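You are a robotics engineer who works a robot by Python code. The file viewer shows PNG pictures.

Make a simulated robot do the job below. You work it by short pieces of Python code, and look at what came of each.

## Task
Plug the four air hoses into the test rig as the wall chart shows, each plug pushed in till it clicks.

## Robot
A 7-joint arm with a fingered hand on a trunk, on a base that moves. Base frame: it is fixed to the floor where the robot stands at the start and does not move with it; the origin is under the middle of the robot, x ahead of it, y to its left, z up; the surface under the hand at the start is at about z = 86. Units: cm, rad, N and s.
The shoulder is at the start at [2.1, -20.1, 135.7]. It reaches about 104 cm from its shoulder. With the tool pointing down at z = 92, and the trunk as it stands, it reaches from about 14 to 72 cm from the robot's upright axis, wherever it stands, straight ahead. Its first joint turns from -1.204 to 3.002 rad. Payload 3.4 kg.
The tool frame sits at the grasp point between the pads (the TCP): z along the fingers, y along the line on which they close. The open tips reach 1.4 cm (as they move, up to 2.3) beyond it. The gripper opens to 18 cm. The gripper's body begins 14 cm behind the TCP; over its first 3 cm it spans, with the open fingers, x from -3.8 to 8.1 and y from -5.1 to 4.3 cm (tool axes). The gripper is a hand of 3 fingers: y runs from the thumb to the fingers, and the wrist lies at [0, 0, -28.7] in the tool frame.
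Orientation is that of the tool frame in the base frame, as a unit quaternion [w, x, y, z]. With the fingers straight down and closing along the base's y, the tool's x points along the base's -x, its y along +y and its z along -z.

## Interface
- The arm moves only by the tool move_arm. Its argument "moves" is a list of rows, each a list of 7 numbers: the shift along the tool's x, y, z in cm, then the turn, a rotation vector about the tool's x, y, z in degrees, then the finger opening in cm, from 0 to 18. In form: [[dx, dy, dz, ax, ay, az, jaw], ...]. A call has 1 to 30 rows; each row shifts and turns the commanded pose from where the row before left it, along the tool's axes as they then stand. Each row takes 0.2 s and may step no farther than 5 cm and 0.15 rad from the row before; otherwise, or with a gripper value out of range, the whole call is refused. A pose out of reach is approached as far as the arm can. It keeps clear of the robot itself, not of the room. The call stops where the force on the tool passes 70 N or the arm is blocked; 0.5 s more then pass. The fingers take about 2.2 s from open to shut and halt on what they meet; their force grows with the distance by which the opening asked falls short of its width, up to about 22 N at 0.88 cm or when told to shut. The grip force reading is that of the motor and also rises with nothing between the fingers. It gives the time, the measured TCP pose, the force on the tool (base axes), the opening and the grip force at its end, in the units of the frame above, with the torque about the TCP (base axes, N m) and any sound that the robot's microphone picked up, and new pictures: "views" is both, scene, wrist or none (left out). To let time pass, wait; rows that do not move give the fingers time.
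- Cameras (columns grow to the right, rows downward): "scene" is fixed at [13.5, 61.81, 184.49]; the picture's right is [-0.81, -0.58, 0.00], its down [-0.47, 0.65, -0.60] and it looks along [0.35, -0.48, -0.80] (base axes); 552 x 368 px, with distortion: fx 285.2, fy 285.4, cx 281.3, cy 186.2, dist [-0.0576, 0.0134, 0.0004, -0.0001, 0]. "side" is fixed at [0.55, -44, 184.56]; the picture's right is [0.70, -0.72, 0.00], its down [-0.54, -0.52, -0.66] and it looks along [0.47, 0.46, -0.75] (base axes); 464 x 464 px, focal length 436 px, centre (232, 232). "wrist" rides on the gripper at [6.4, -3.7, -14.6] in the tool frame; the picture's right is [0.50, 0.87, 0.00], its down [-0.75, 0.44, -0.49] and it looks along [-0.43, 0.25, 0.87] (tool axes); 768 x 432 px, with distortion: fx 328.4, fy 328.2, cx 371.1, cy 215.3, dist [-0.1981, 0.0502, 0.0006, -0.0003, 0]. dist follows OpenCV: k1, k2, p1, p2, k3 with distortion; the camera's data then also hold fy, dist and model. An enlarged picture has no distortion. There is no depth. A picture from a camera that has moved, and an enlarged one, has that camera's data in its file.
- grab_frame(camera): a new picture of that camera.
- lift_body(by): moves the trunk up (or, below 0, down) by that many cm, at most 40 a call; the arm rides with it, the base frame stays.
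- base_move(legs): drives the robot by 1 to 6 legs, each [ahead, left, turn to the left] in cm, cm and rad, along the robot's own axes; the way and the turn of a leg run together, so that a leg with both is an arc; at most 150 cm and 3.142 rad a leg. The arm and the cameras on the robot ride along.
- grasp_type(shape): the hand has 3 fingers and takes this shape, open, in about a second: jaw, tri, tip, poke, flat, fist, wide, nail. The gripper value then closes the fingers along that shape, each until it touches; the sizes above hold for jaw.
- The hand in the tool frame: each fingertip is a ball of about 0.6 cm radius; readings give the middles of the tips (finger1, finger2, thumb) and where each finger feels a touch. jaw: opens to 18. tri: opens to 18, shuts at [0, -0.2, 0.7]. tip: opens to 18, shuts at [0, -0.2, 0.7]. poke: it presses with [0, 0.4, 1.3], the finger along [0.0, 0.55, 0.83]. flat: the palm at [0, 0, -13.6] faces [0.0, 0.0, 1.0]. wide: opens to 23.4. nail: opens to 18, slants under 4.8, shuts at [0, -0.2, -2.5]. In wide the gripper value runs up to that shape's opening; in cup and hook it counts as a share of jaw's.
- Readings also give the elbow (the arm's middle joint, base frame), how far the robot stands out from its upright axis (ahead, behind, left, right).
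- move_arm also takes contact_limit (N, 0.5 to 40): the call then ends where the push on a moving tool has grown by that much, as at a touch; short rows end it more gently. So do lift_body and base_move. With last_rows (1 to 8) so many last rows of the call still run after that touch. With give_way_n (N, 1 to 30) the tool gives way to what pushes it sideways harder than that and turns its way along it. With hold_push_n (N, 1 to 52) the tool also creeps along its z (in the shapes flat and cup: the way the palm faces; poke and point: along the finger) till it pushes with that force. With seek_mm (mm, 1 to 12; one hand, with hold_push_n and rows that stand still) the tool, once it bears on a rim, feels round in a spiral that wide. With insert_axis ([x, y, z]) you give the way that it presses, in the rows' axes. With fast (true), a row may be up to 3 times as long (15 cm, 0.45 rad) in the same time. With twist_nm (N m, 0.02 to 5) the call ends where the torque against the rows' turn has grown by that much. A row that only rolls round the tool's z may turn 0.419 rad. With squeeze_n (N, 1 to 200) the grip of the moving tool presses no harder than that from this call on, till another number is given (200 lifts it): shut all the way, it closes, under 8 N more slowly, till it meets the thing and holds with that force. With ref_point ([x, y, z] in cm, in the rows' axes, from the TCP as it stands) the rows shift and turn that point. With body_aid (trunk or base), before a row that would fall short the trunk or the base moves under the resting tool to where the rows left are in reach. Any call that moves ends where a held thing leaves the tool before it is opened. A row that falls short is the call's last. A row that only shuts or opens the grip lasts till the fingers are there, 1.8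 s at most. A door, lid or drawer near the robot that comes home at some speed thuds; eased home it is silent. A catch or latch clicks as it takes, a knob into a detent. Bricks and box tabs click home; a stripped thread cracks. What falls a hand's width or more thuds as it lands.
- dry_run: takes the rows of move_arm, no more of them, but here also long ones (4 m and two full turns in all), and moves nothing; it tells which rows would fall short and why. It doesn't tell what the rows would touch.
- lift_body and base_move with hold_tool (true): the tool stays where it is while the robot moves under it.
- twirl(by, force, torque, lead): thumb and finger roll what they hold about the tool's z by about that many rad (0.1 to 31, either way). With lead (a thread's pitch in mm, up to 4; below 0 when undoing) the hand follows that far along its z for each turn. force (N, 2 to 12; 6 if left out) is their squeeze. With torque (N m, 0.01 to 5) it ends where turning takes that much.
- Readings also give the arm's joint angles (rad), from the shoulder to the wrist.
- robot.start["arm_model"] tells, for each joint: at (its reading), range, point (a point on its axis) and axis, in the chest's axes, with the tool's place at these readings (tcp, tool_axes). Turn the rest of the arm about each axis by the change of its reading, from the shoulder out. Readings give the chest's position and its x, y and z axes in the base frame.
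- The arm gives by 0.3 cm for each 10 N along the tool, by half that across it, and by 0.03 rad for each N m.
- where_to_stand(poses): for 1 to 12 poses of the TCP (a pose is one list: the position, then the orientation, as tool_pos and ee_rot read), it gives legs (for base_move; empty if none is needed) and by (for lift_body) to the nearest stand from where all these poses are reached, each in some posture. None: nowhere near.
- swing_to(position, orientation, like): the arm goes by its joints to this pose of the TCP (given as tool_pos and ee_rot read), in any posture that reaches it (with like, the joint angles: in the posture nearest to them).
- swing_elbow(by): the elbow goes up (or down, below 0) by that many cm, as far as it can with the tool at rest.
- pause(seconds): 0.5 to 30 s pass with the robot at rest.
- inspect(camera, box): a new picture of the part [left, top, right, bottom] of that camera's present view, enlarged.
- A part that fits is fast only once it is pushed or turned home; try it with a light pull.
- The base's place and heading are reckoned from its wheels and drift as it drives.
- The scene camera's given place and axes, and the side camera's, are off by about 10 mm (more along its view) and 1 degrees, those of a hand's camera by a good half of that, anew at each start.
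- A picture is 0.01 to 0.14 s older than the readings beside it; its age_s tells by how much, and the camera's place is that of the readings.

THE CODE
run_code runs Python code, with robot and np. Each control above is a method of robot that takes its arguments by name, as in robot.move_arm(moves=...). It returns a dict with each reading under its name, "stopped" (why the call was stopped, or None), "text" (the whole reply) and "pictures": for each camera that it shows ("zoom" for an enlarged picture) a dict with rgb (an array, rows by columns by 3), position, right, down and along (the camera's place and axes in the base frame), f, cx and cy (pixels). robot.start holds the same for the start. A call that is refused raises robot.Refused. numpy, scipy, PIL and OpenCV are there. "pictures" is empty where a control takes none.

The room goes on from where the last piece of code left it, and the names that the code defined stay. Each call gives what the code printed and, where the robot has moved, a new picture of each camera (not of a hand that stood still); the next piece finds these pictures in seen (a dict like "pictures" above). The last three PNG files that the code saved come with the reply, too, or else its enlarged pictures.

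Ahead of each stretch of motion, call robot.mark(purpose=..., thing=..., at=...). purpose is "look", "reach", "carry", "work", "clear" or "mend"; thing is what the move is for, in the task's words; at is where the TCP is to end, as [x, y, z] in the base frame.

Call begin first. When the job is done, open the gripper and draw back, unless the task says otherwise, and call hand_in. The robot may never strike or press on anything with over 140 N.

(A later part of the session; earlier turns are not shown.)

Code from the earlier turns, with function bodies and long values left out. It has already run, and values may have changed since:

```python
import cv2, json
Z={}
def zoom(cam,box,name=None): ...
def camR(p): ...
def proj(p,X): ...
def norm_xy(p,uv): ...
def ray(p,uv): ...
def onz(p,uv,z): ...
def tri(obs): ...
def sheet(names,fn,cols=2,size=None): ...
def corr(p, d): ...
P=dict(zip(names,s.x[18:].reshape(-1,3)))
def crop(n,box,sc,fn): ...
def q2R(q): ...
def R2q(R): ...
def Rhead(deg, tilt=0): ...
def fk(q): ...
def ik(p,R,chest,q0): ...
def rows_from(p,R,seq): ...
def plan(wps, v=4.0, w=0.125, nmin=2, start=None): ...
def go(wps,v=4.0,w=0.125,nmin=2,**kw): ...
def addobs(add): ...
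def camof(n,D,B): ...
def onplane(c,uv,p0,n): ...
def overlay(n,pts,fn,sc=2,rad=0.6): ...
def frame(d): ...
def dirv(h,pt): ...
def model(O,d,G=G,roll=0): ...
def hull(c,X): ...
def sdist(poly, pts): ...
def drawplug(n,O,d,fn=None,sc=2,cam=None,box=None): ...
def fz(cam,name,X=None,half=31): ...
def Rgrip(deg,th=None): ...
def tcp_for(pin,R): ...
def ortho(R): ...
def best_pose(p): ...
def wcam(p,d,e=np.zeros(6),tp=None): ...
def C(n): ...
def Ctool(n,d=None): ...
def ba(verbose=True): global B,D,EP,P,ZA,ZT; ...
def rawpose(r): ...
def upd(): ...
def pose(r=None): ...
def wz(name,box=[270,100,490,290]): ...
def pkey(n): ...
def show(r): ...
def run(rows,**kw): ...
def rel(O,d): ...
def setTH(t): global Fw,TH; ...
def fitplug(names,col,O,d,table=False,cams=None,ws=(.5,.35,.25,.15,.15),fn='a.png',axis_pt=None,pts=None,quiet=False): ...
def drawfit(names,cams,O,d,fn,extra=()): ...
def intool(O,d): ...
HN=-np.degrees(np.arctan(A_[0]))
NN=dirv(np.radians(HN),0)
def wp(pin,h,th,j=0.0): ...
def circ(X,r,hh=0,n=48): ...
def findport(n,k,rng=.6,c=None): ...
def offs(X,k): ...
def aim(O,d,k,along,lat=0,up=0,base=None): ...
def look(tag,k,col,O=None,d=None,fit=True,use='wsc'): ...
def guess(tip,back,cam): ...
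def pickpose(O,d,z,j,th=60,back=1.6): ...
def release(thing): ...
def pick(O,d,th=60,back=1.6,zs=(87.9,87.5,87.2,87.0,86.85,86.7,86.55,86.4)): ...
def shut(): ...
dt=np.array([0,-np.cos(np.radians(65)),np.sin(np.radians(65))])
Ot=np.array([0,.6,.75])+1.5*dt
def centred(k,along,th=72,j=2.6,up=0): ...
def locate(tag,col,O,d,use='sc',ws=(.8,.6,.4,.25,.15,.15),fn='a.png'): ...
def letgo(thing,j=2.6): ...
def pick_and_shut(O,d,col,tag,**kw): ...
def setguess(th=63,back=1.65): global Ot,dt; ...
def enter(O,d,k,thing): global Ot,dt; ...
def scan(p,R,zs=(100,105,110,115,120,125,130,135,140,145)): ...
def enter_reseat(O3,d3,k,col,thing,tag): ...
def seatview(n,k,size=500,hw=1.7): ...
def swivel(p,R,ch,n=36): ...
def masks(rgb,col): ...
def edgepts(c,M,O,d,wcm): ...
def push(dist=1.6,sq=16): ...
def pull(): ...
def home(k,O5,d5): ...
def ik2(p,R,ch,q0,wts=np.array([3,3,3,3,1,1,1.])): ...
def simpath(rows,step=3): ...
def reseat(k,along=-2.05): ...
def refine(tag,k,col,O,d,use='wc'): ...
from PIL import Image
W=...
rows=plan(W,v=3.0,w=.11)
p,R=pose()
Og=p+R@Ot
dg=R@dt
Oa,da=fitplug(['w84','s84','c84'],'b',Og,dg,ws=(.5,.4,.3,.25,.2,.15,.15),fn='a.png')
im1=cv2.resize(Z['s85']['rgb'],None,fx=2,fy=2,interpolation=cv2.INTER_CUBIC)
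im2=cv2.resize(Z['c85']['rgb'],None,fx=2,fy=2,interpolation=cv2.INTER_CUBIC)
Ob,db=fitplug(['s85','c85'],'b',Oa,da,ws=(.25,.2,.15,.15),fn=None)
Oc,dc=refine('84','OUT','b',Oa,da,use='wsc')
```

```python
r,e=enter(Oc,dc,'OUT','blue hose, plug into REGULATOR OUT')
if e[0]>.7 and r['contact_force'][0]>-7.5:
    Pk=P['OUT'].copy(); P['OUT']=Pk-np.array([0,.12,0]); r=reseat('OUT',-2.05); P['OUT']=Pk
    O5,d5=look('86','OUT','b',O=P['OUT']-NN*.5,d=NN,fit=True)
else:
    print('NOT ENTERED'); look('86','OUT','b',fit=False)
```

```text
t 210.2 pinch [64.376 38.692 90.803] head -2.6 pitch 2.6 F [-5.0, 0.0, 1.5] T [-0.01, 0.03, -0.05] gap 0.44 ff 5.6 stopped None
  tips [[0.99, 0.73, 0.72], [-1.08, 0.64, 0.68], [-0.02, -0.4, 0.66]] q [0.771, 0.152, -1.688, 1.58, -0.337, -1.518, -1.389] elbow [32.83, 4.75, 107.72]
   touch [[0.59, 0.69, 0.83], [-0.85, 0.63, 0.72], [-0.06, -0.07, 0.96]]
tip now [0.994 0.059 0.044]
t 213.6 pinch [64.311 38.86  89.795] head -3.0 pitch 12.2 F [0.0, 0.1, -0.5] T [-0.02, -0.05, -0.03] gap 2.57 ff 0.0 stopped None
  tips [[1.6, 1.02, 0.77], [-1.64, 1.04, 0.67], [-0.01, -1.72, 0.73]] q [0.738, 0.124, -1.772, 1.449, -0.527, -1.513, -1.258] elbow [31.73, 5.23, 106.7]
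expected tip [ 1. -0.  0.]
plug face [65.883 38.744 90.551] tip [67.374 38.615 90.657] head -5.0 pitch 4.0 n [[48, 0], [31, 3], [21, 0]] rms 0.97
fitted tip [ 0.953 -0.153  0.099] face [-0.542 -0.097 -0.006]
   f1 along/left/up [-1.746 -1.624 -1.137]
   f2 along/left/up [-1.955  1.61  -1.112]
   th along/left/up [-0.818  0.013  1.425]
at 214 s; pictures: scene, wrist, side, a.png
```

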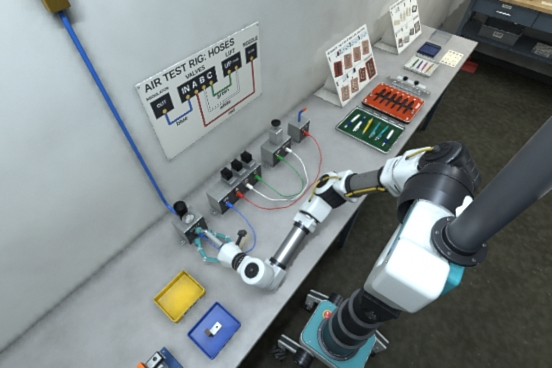

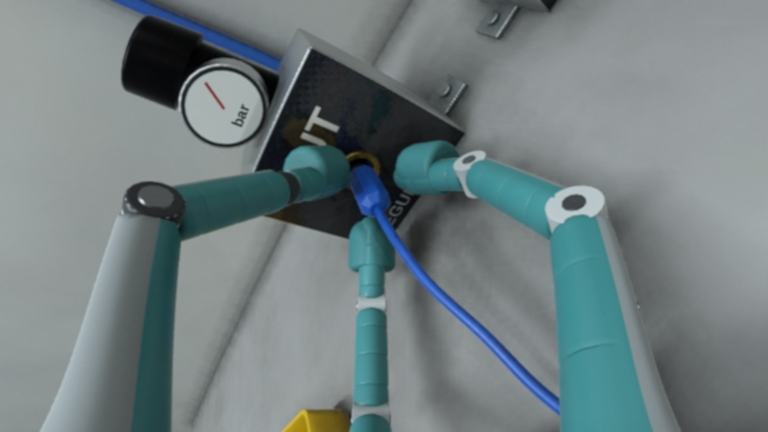

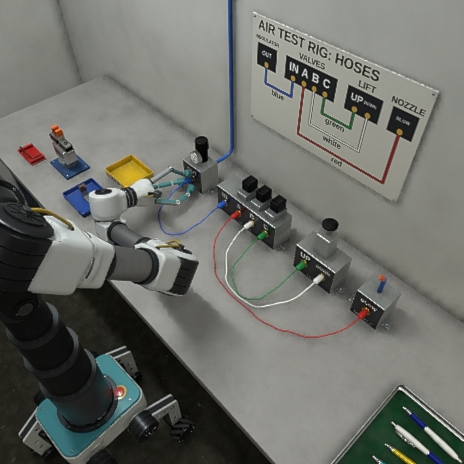

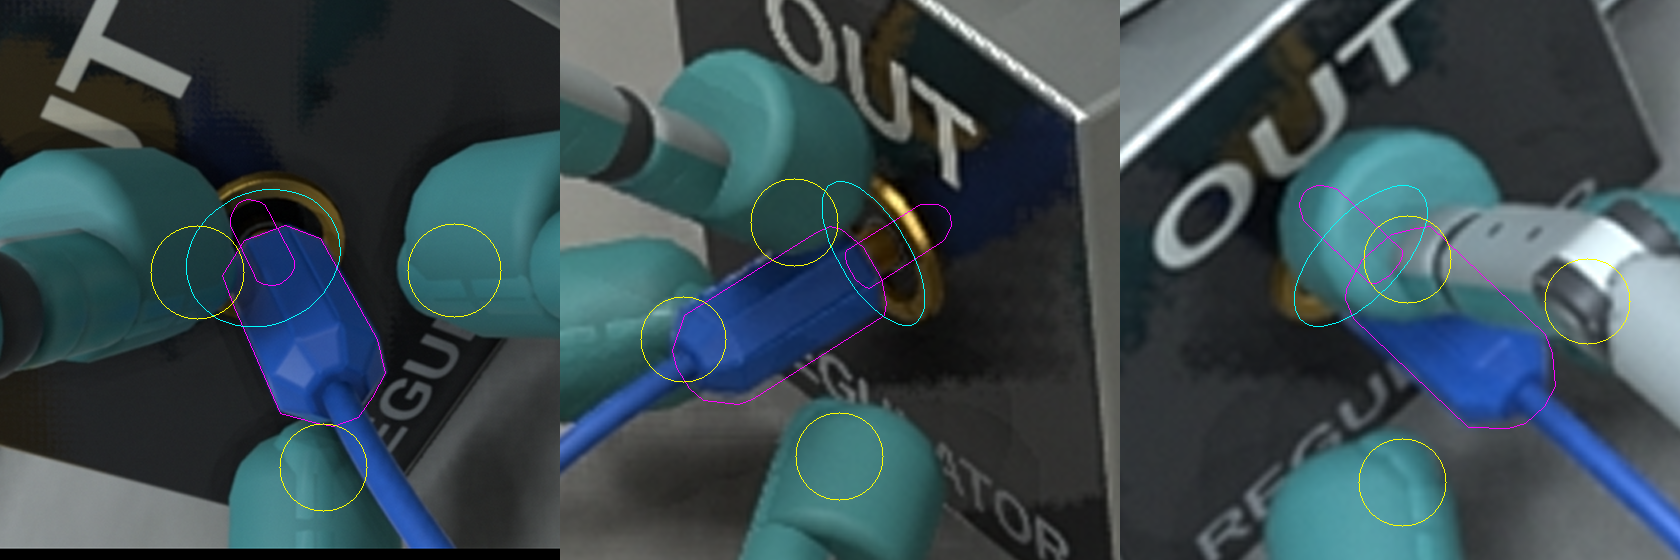

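```python
ok=home('OUT',O5,d5); print(ok)
look('87','OUT','b',O=P['OUT'],d=NN,fit=False)
Image.fromarray(np.hstack([seatview('w87','OUT'),seatview('w80','IN'),seatview('w67','DOWN')])).save('b.png')
```

```text
shift [-0.123  0.026  0.08 ] short 0.5418838304007408
t 215.1 pinch [64.347 38.728 89.844] head -2.9 pitch 12.3 F [2.3, -0.2, 1.5] T [0.0, -0.04, 0.04] gap 1.34 ff 16.0 stopped None
  tips [[0.81, 0.67, 0.69], [-0.85, 0.51, 0.75], [0.05, -1.21, 0.62]] q [0.738, 0.127, -1.772, 1.449, -0.531, -1.511, -1.257] elbow [31.75, 5.48, 106.83]
   mean force [0.6, 0.02, 0.56]
   touch [[0.62, 0.32, 0.63], [-0.58, 0.32, 0.66], [0.0, -0.88, 0.65]]
spread 1.8
t 217.3 pinch [65.191 38.876 89.947] head -2.8 pitch 12.1 F [-17.4, -3.6, 4.2] T [0.0, -0.04, -0.06] gap 1.51 ff 16.8 stopped None
  tips [[0.77, 0.61, 0.66], [-0.87, 0.61, 0.58], [0.0, -1.07, 0.56]] q [0.749, 0.119, -1.763, 1.424, -0.515, -1.485, -1.258] elbow [31.91, 5.73, 107.35]
   touch [[0.63, 0.49, 0.54], [-0.49, 0.43, 0.45], [0.02, -0.75, 0.61]]
   heard snap
t 218.4 pinch [64.9   38.91  89.909] head -2.8 pitch 12.3 F [5.0, -0.2, 1.6] T [-0.03, -0.07, 0.01] gap 1.39 ff 10.4 stopped None
  tips [[0.93, 0.59, 0.63], [-0.83, 0.65, 0.68], [0.0, -1.16, 0.59]] q [0.742, 0.124, -1.765, 1.436, -0.529, -1.499, -1.258] elbow [31.55, 5.6, 107.0]
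   touch [[0.59, 0.35, 0.67], [-0.52, 0.28, 0.67], [0.01, -0.86, 0.76]]
True
expected tip [ 1.5 -0.   0. ]
w87 OUT [-13.87   -5.916   7.383]
w80 IN [-13.803  -5.779   7.296]
w67 DOWN [-13.999  -5.977   7.165]
at 218 s; pictures: scene, wrist, side, a.png, b.png
```

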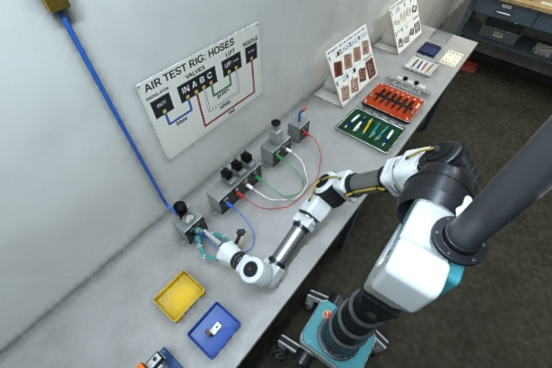

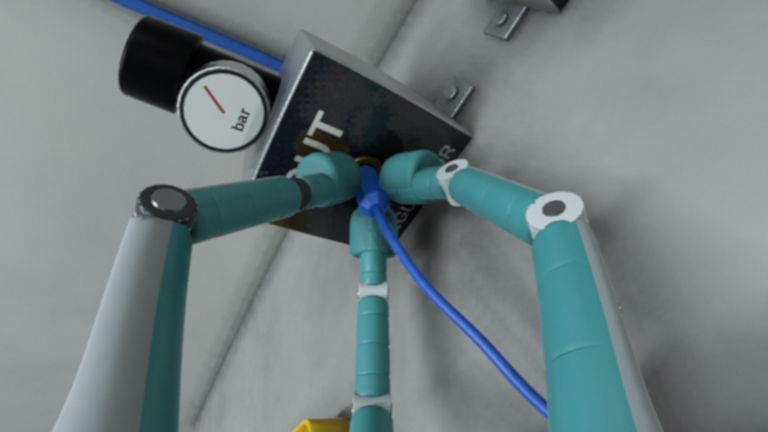

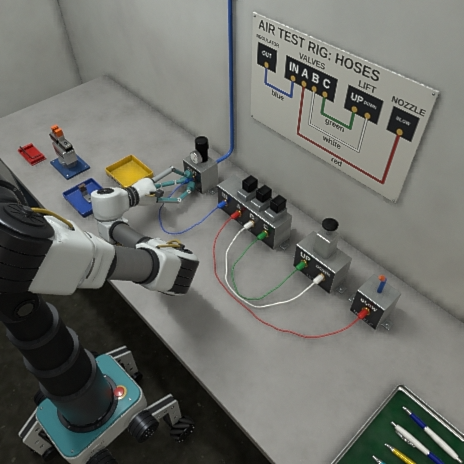

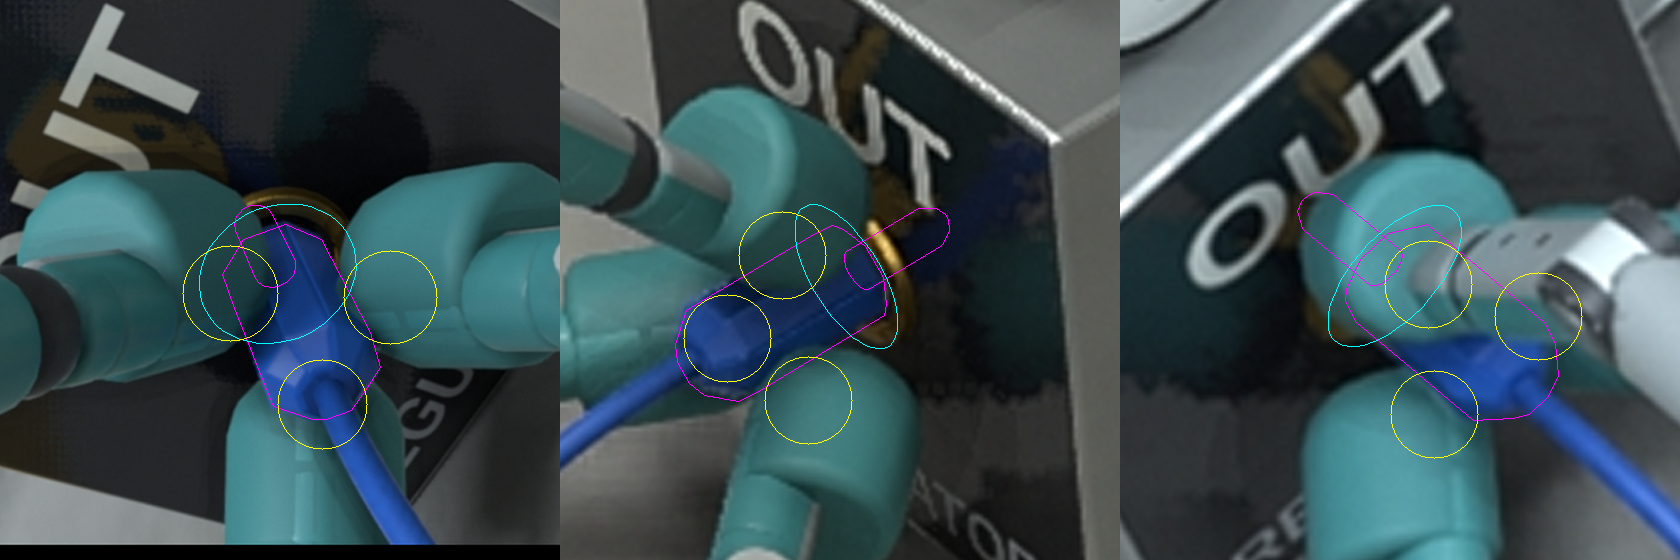

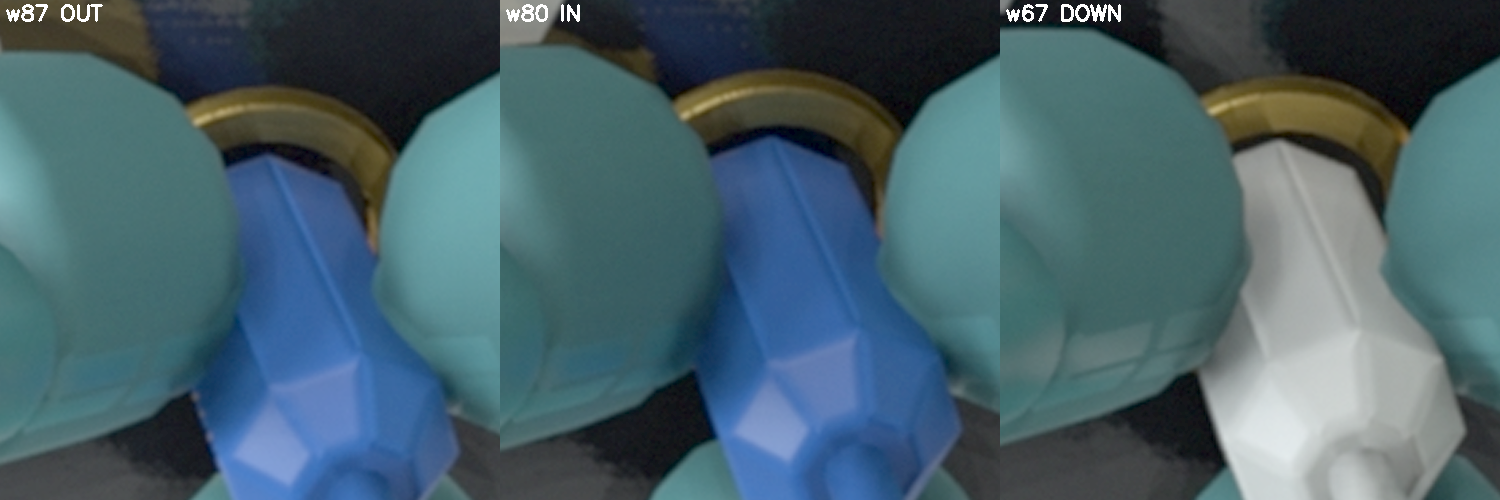

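```python
w0=letgo('blue hose, plug in REGULATOR OUT')
end=wp((54,38.5,104),HN,55,10.0)
robot.mark(purpose='clear',thing='test rig and hoses',at=[float(x) for x in end[0]])
rows=plan(w0+[end],v=3.5,w=.11); print(len(rows))
t=robot.dry_run(moves=rows)['text']; print(t); simpath(rows)
if t.startswith('every row is in reach'): r=run(rows)
```

```text
t 220.7 pinch [64.94  38.884 89.916] head -2.9 pitch 12.2 F [-0.9, 0.4, 0.4] T [0.0, -0.01, 0.01] gap 2.62 ff 0.1 stopped None
  tips [[1.72, 0.9, 0.68], [-1.63, 0.93, 0.75], [-0.04, -1.93, 0.68]] q [0.742, 0.124, -1.763, 1.436, -0.525, -1.496, -1.26] elbow [31.91, 5.4, 106.45]
   mean force [0.24, 0.11, 0.35]
8
every row is in reach
fingertips at the last pose, as now bent (base frame): [[53.2, 36.9, 103.5], [53.4, 40.2, 103.6], [54.9, 38.5, 105.9]]
0 [ 0.735  0.136 -1.763  1.477 -0.529 -1.514 -1.267] 0.0 elbow [ 31.726   5.274 106.936] wrist [ 36.268  40.291 100.031]
3 [ 0.744  0.161 -1.708  1.771 -0.443 -1.706 -1.439] 0.0 elbow [ 32.087   4.346 107.346] wrist [ 32.327  40.346 108.626]
6 [ 0.788  0.13  -1.592  2.048 -0.211 -1.953 -1.589] 0.0 elbow [ 33.619   5.584 108.691] wrist [ 30.354  39.795 119.914]
7 [ 0.674  0.092 -1.476  2.054 -0.299 -1.957 -1.741] 0.0 elbow [ 30.677   7.005 105.966] wrist [ 30.178  39.677 121.319]
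max step 0.15114335409932522
t 222.9 pinch [ 53.697  38.633 103.923] head -2.9 pitch -5.0 F [-0.1, 0.5, 0.3] T [0.0, 0.0, 0.0] gap 9.91 ff 0.0 stopped None
  tips [[4.79, 2.75, 0.78], [-4.85, 2.86, 0.77], [0.01, -5.54, 0.76]] q [0.745, 0.091, -1.541, 2.054, -0.239, -1.995, -1.662] elbow [32.27, 6.89, 107.48]
at 223 s; pictures: scene, wrist, side
```

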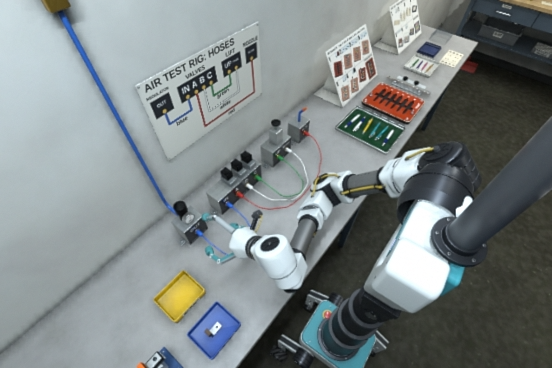

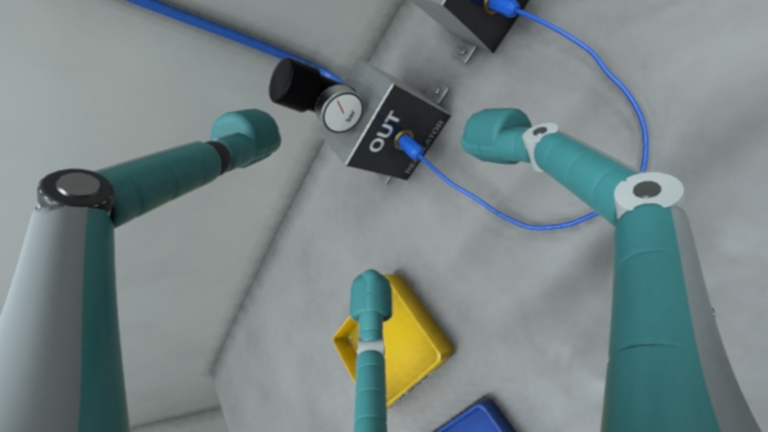

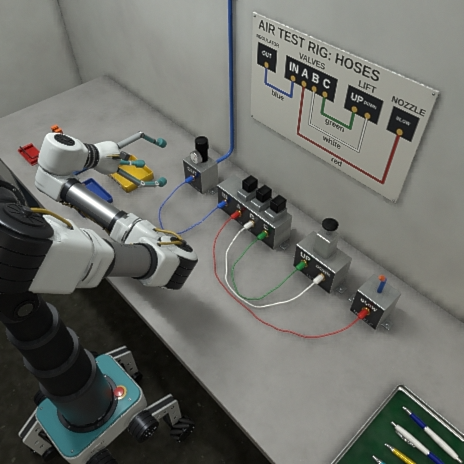

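```python
print(list(P))
cols={'OUT':'b','IN':'b','A':'r','B':'w','C':'g','UP':'g','DOWN':'w','BLOW':'r'}
rowsim=[[],[]]
for k,c_ in cols.items():
    fz('side','s9'+k,P[k]-NN*1); fz('scene','c9'+k,P[k]-NN*1)
    import io,contextlib
    with contextlib.redirect_stdout(io.StringIO()):
        rowsim[0].append(seatview('s9'+k,k,size=400,hw=3.4)); rowsim[1].append(seatview('c9'+k,k,size=400,hw=3.4))
    try:
        Of,df=fitplug(['s9'+k,'c9'+k],c_,P[k],NN,ws=(.3,.25,.2,.15,.15),fn=None,quiet=True); print(k,'face',offs(Of,k),'dir',df)
    except Exception as ex: print(k,ex)
Image.fromarray(np.vstack([np.hstack(rowsim[0][:4]),np.hstack(rowsim[0][4:])])).save('a.png')
Image.fromarray(np.vstack([np.hstack(rowsim[1][:4]),np.hstack(rowsim[1][4:])])).save('b.png')
z1=zoom('side',[245,5,445,205])['rgb']; z2=zoom('side',[155,115,405,365])['rgb']
Image.fromarray(cv2.resize(np.hstack([z1,z2]),None,fx=1.7,fy=1.7,interpolation=cv2.INTER_CUBIC)).save('c.png')
```

```text
['bL', 'rL', 'wL', 'bR', 'wR', 'rR', 'gL', 'gR', 'OUT', 'IN', 'A', 'B', 'C', 'UP', 'DOWN', 'BLOW', 'vTR', 'vBR', 'vTL', 'vBL', 'lTL', 'lTR', 'lBR', 'lBL', 'nTL', 'nBL', 'nTR', 'nBR', 'rTR', 'rBR', 'rTL', 'rBL', 'gO']
OUT face [0.057 0.02  0.103] dir [ 0.999 -0.051  0.001]
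IN face [ 0.054 -0.002  0.133] dir [ 0.997 -0.072  0.037]
A face [ 0.016 -0.004  0.152] dir [ 0.998 -0.057 -0.01 ]
B face [ 0.017 -0.005  0.094] dir [ 0.998 -0.061  0.023]
C face [-0.019  0.017  0.097] dir [ 0.996 -0.092 -0.006]
UP face [0.019 0.035 0.05 ] dir [ 0.998 -0.06   0.012]
DOWN face [0.064 0.031 0.014] dir [ 0.998 -0.067 -0.002]
BLOW face [ 0.108 -0.02   0.024] dir [ 0.997 -0.059  0.044]
at 223 s; pictures: a.png, b.png, c.png
```

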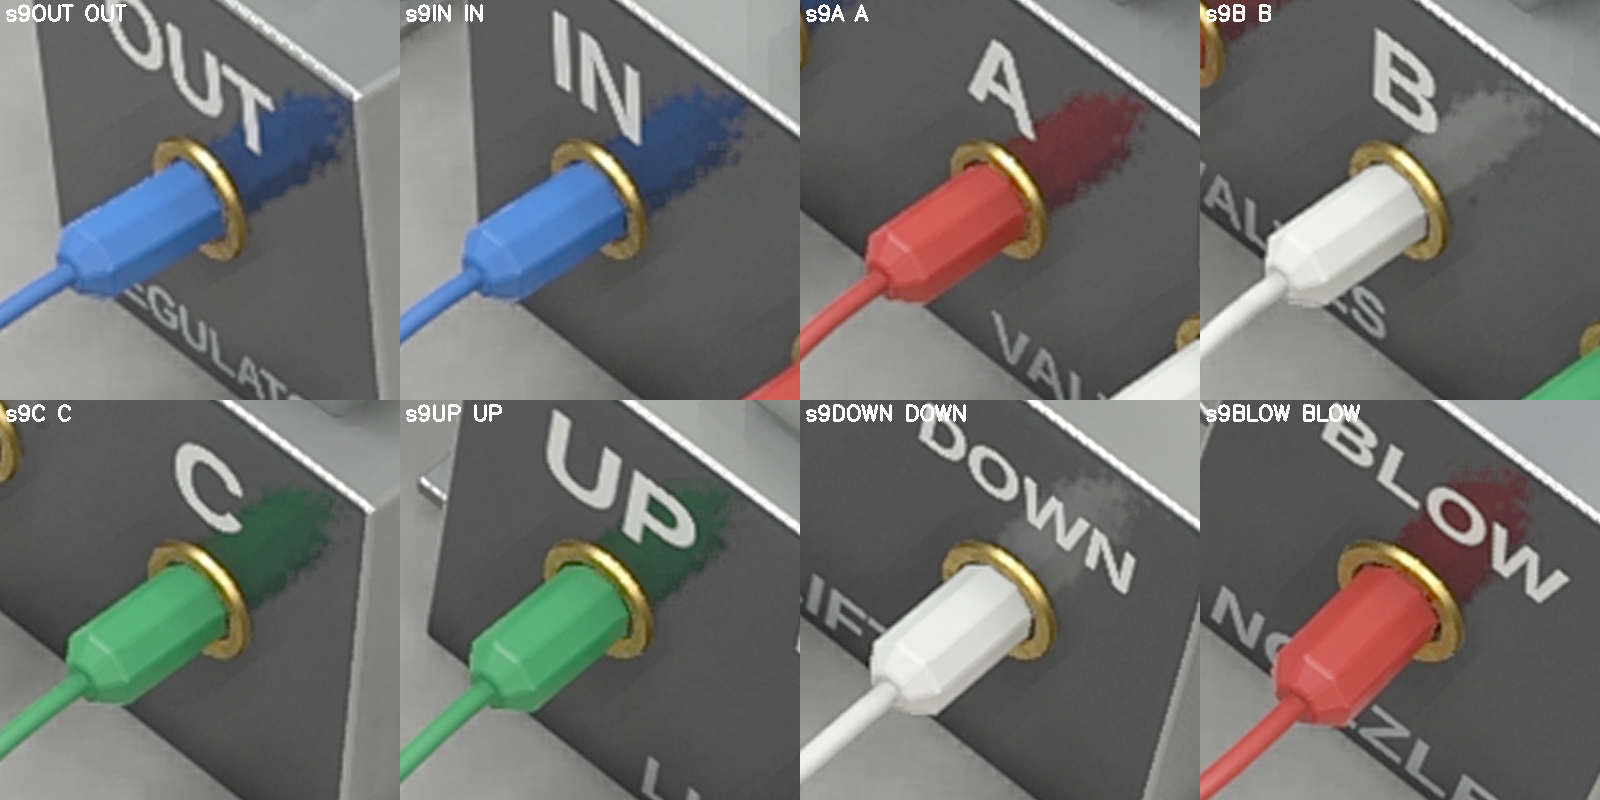

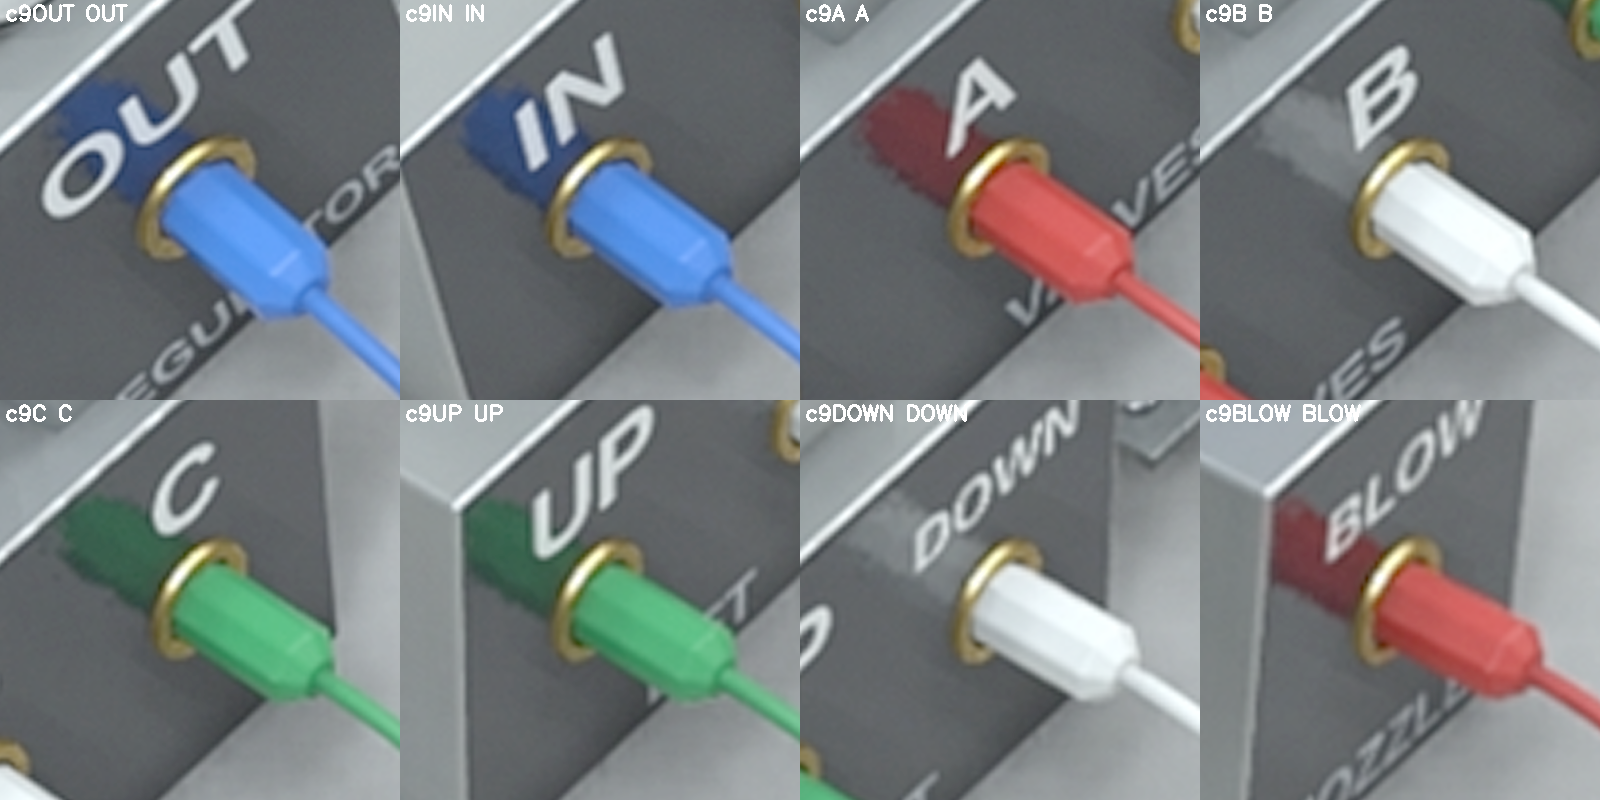

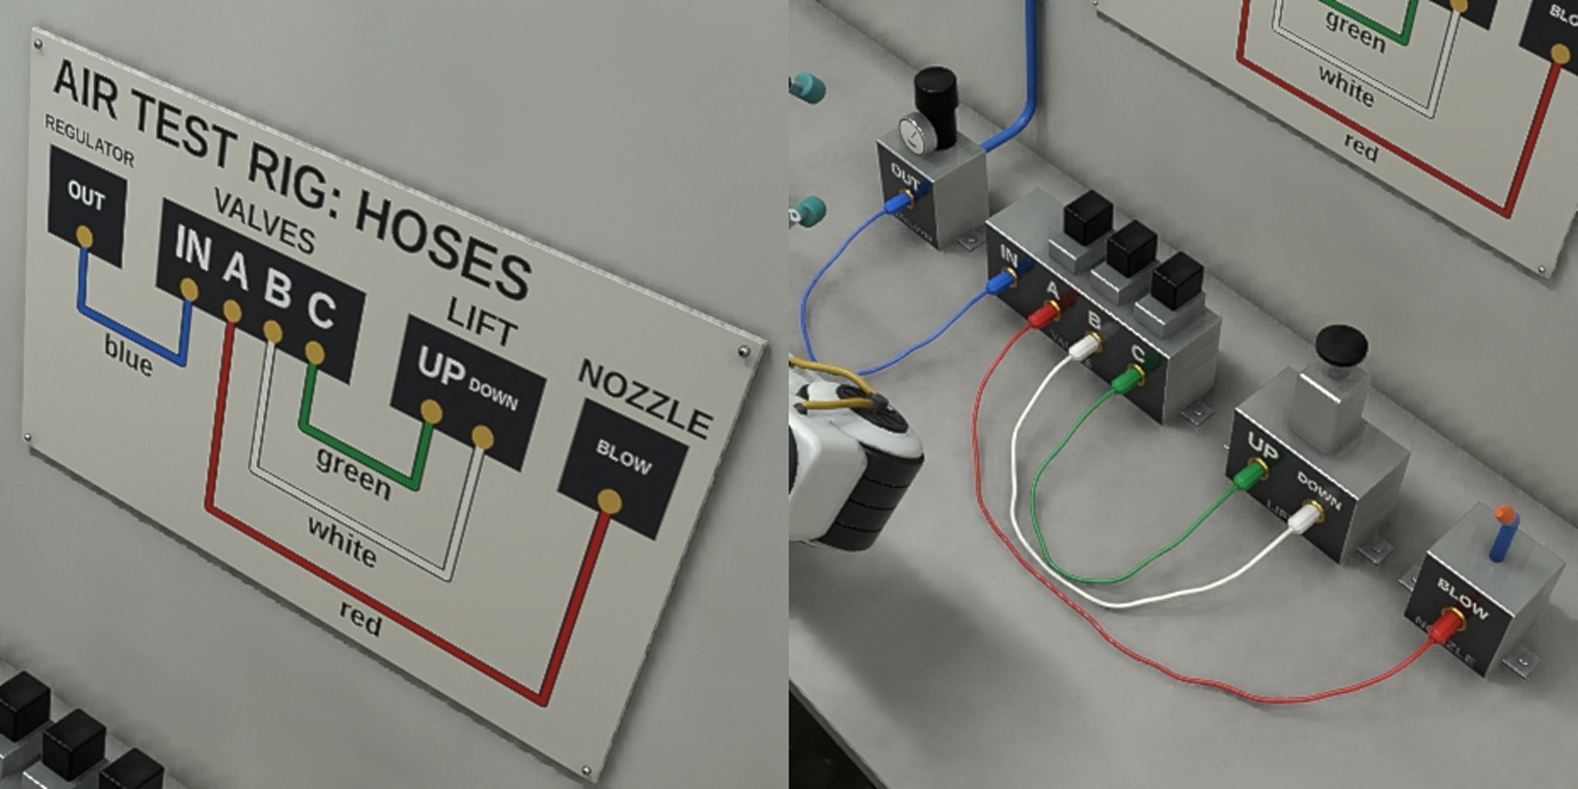

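Request:
hand_in()

```text
Handed in.
```

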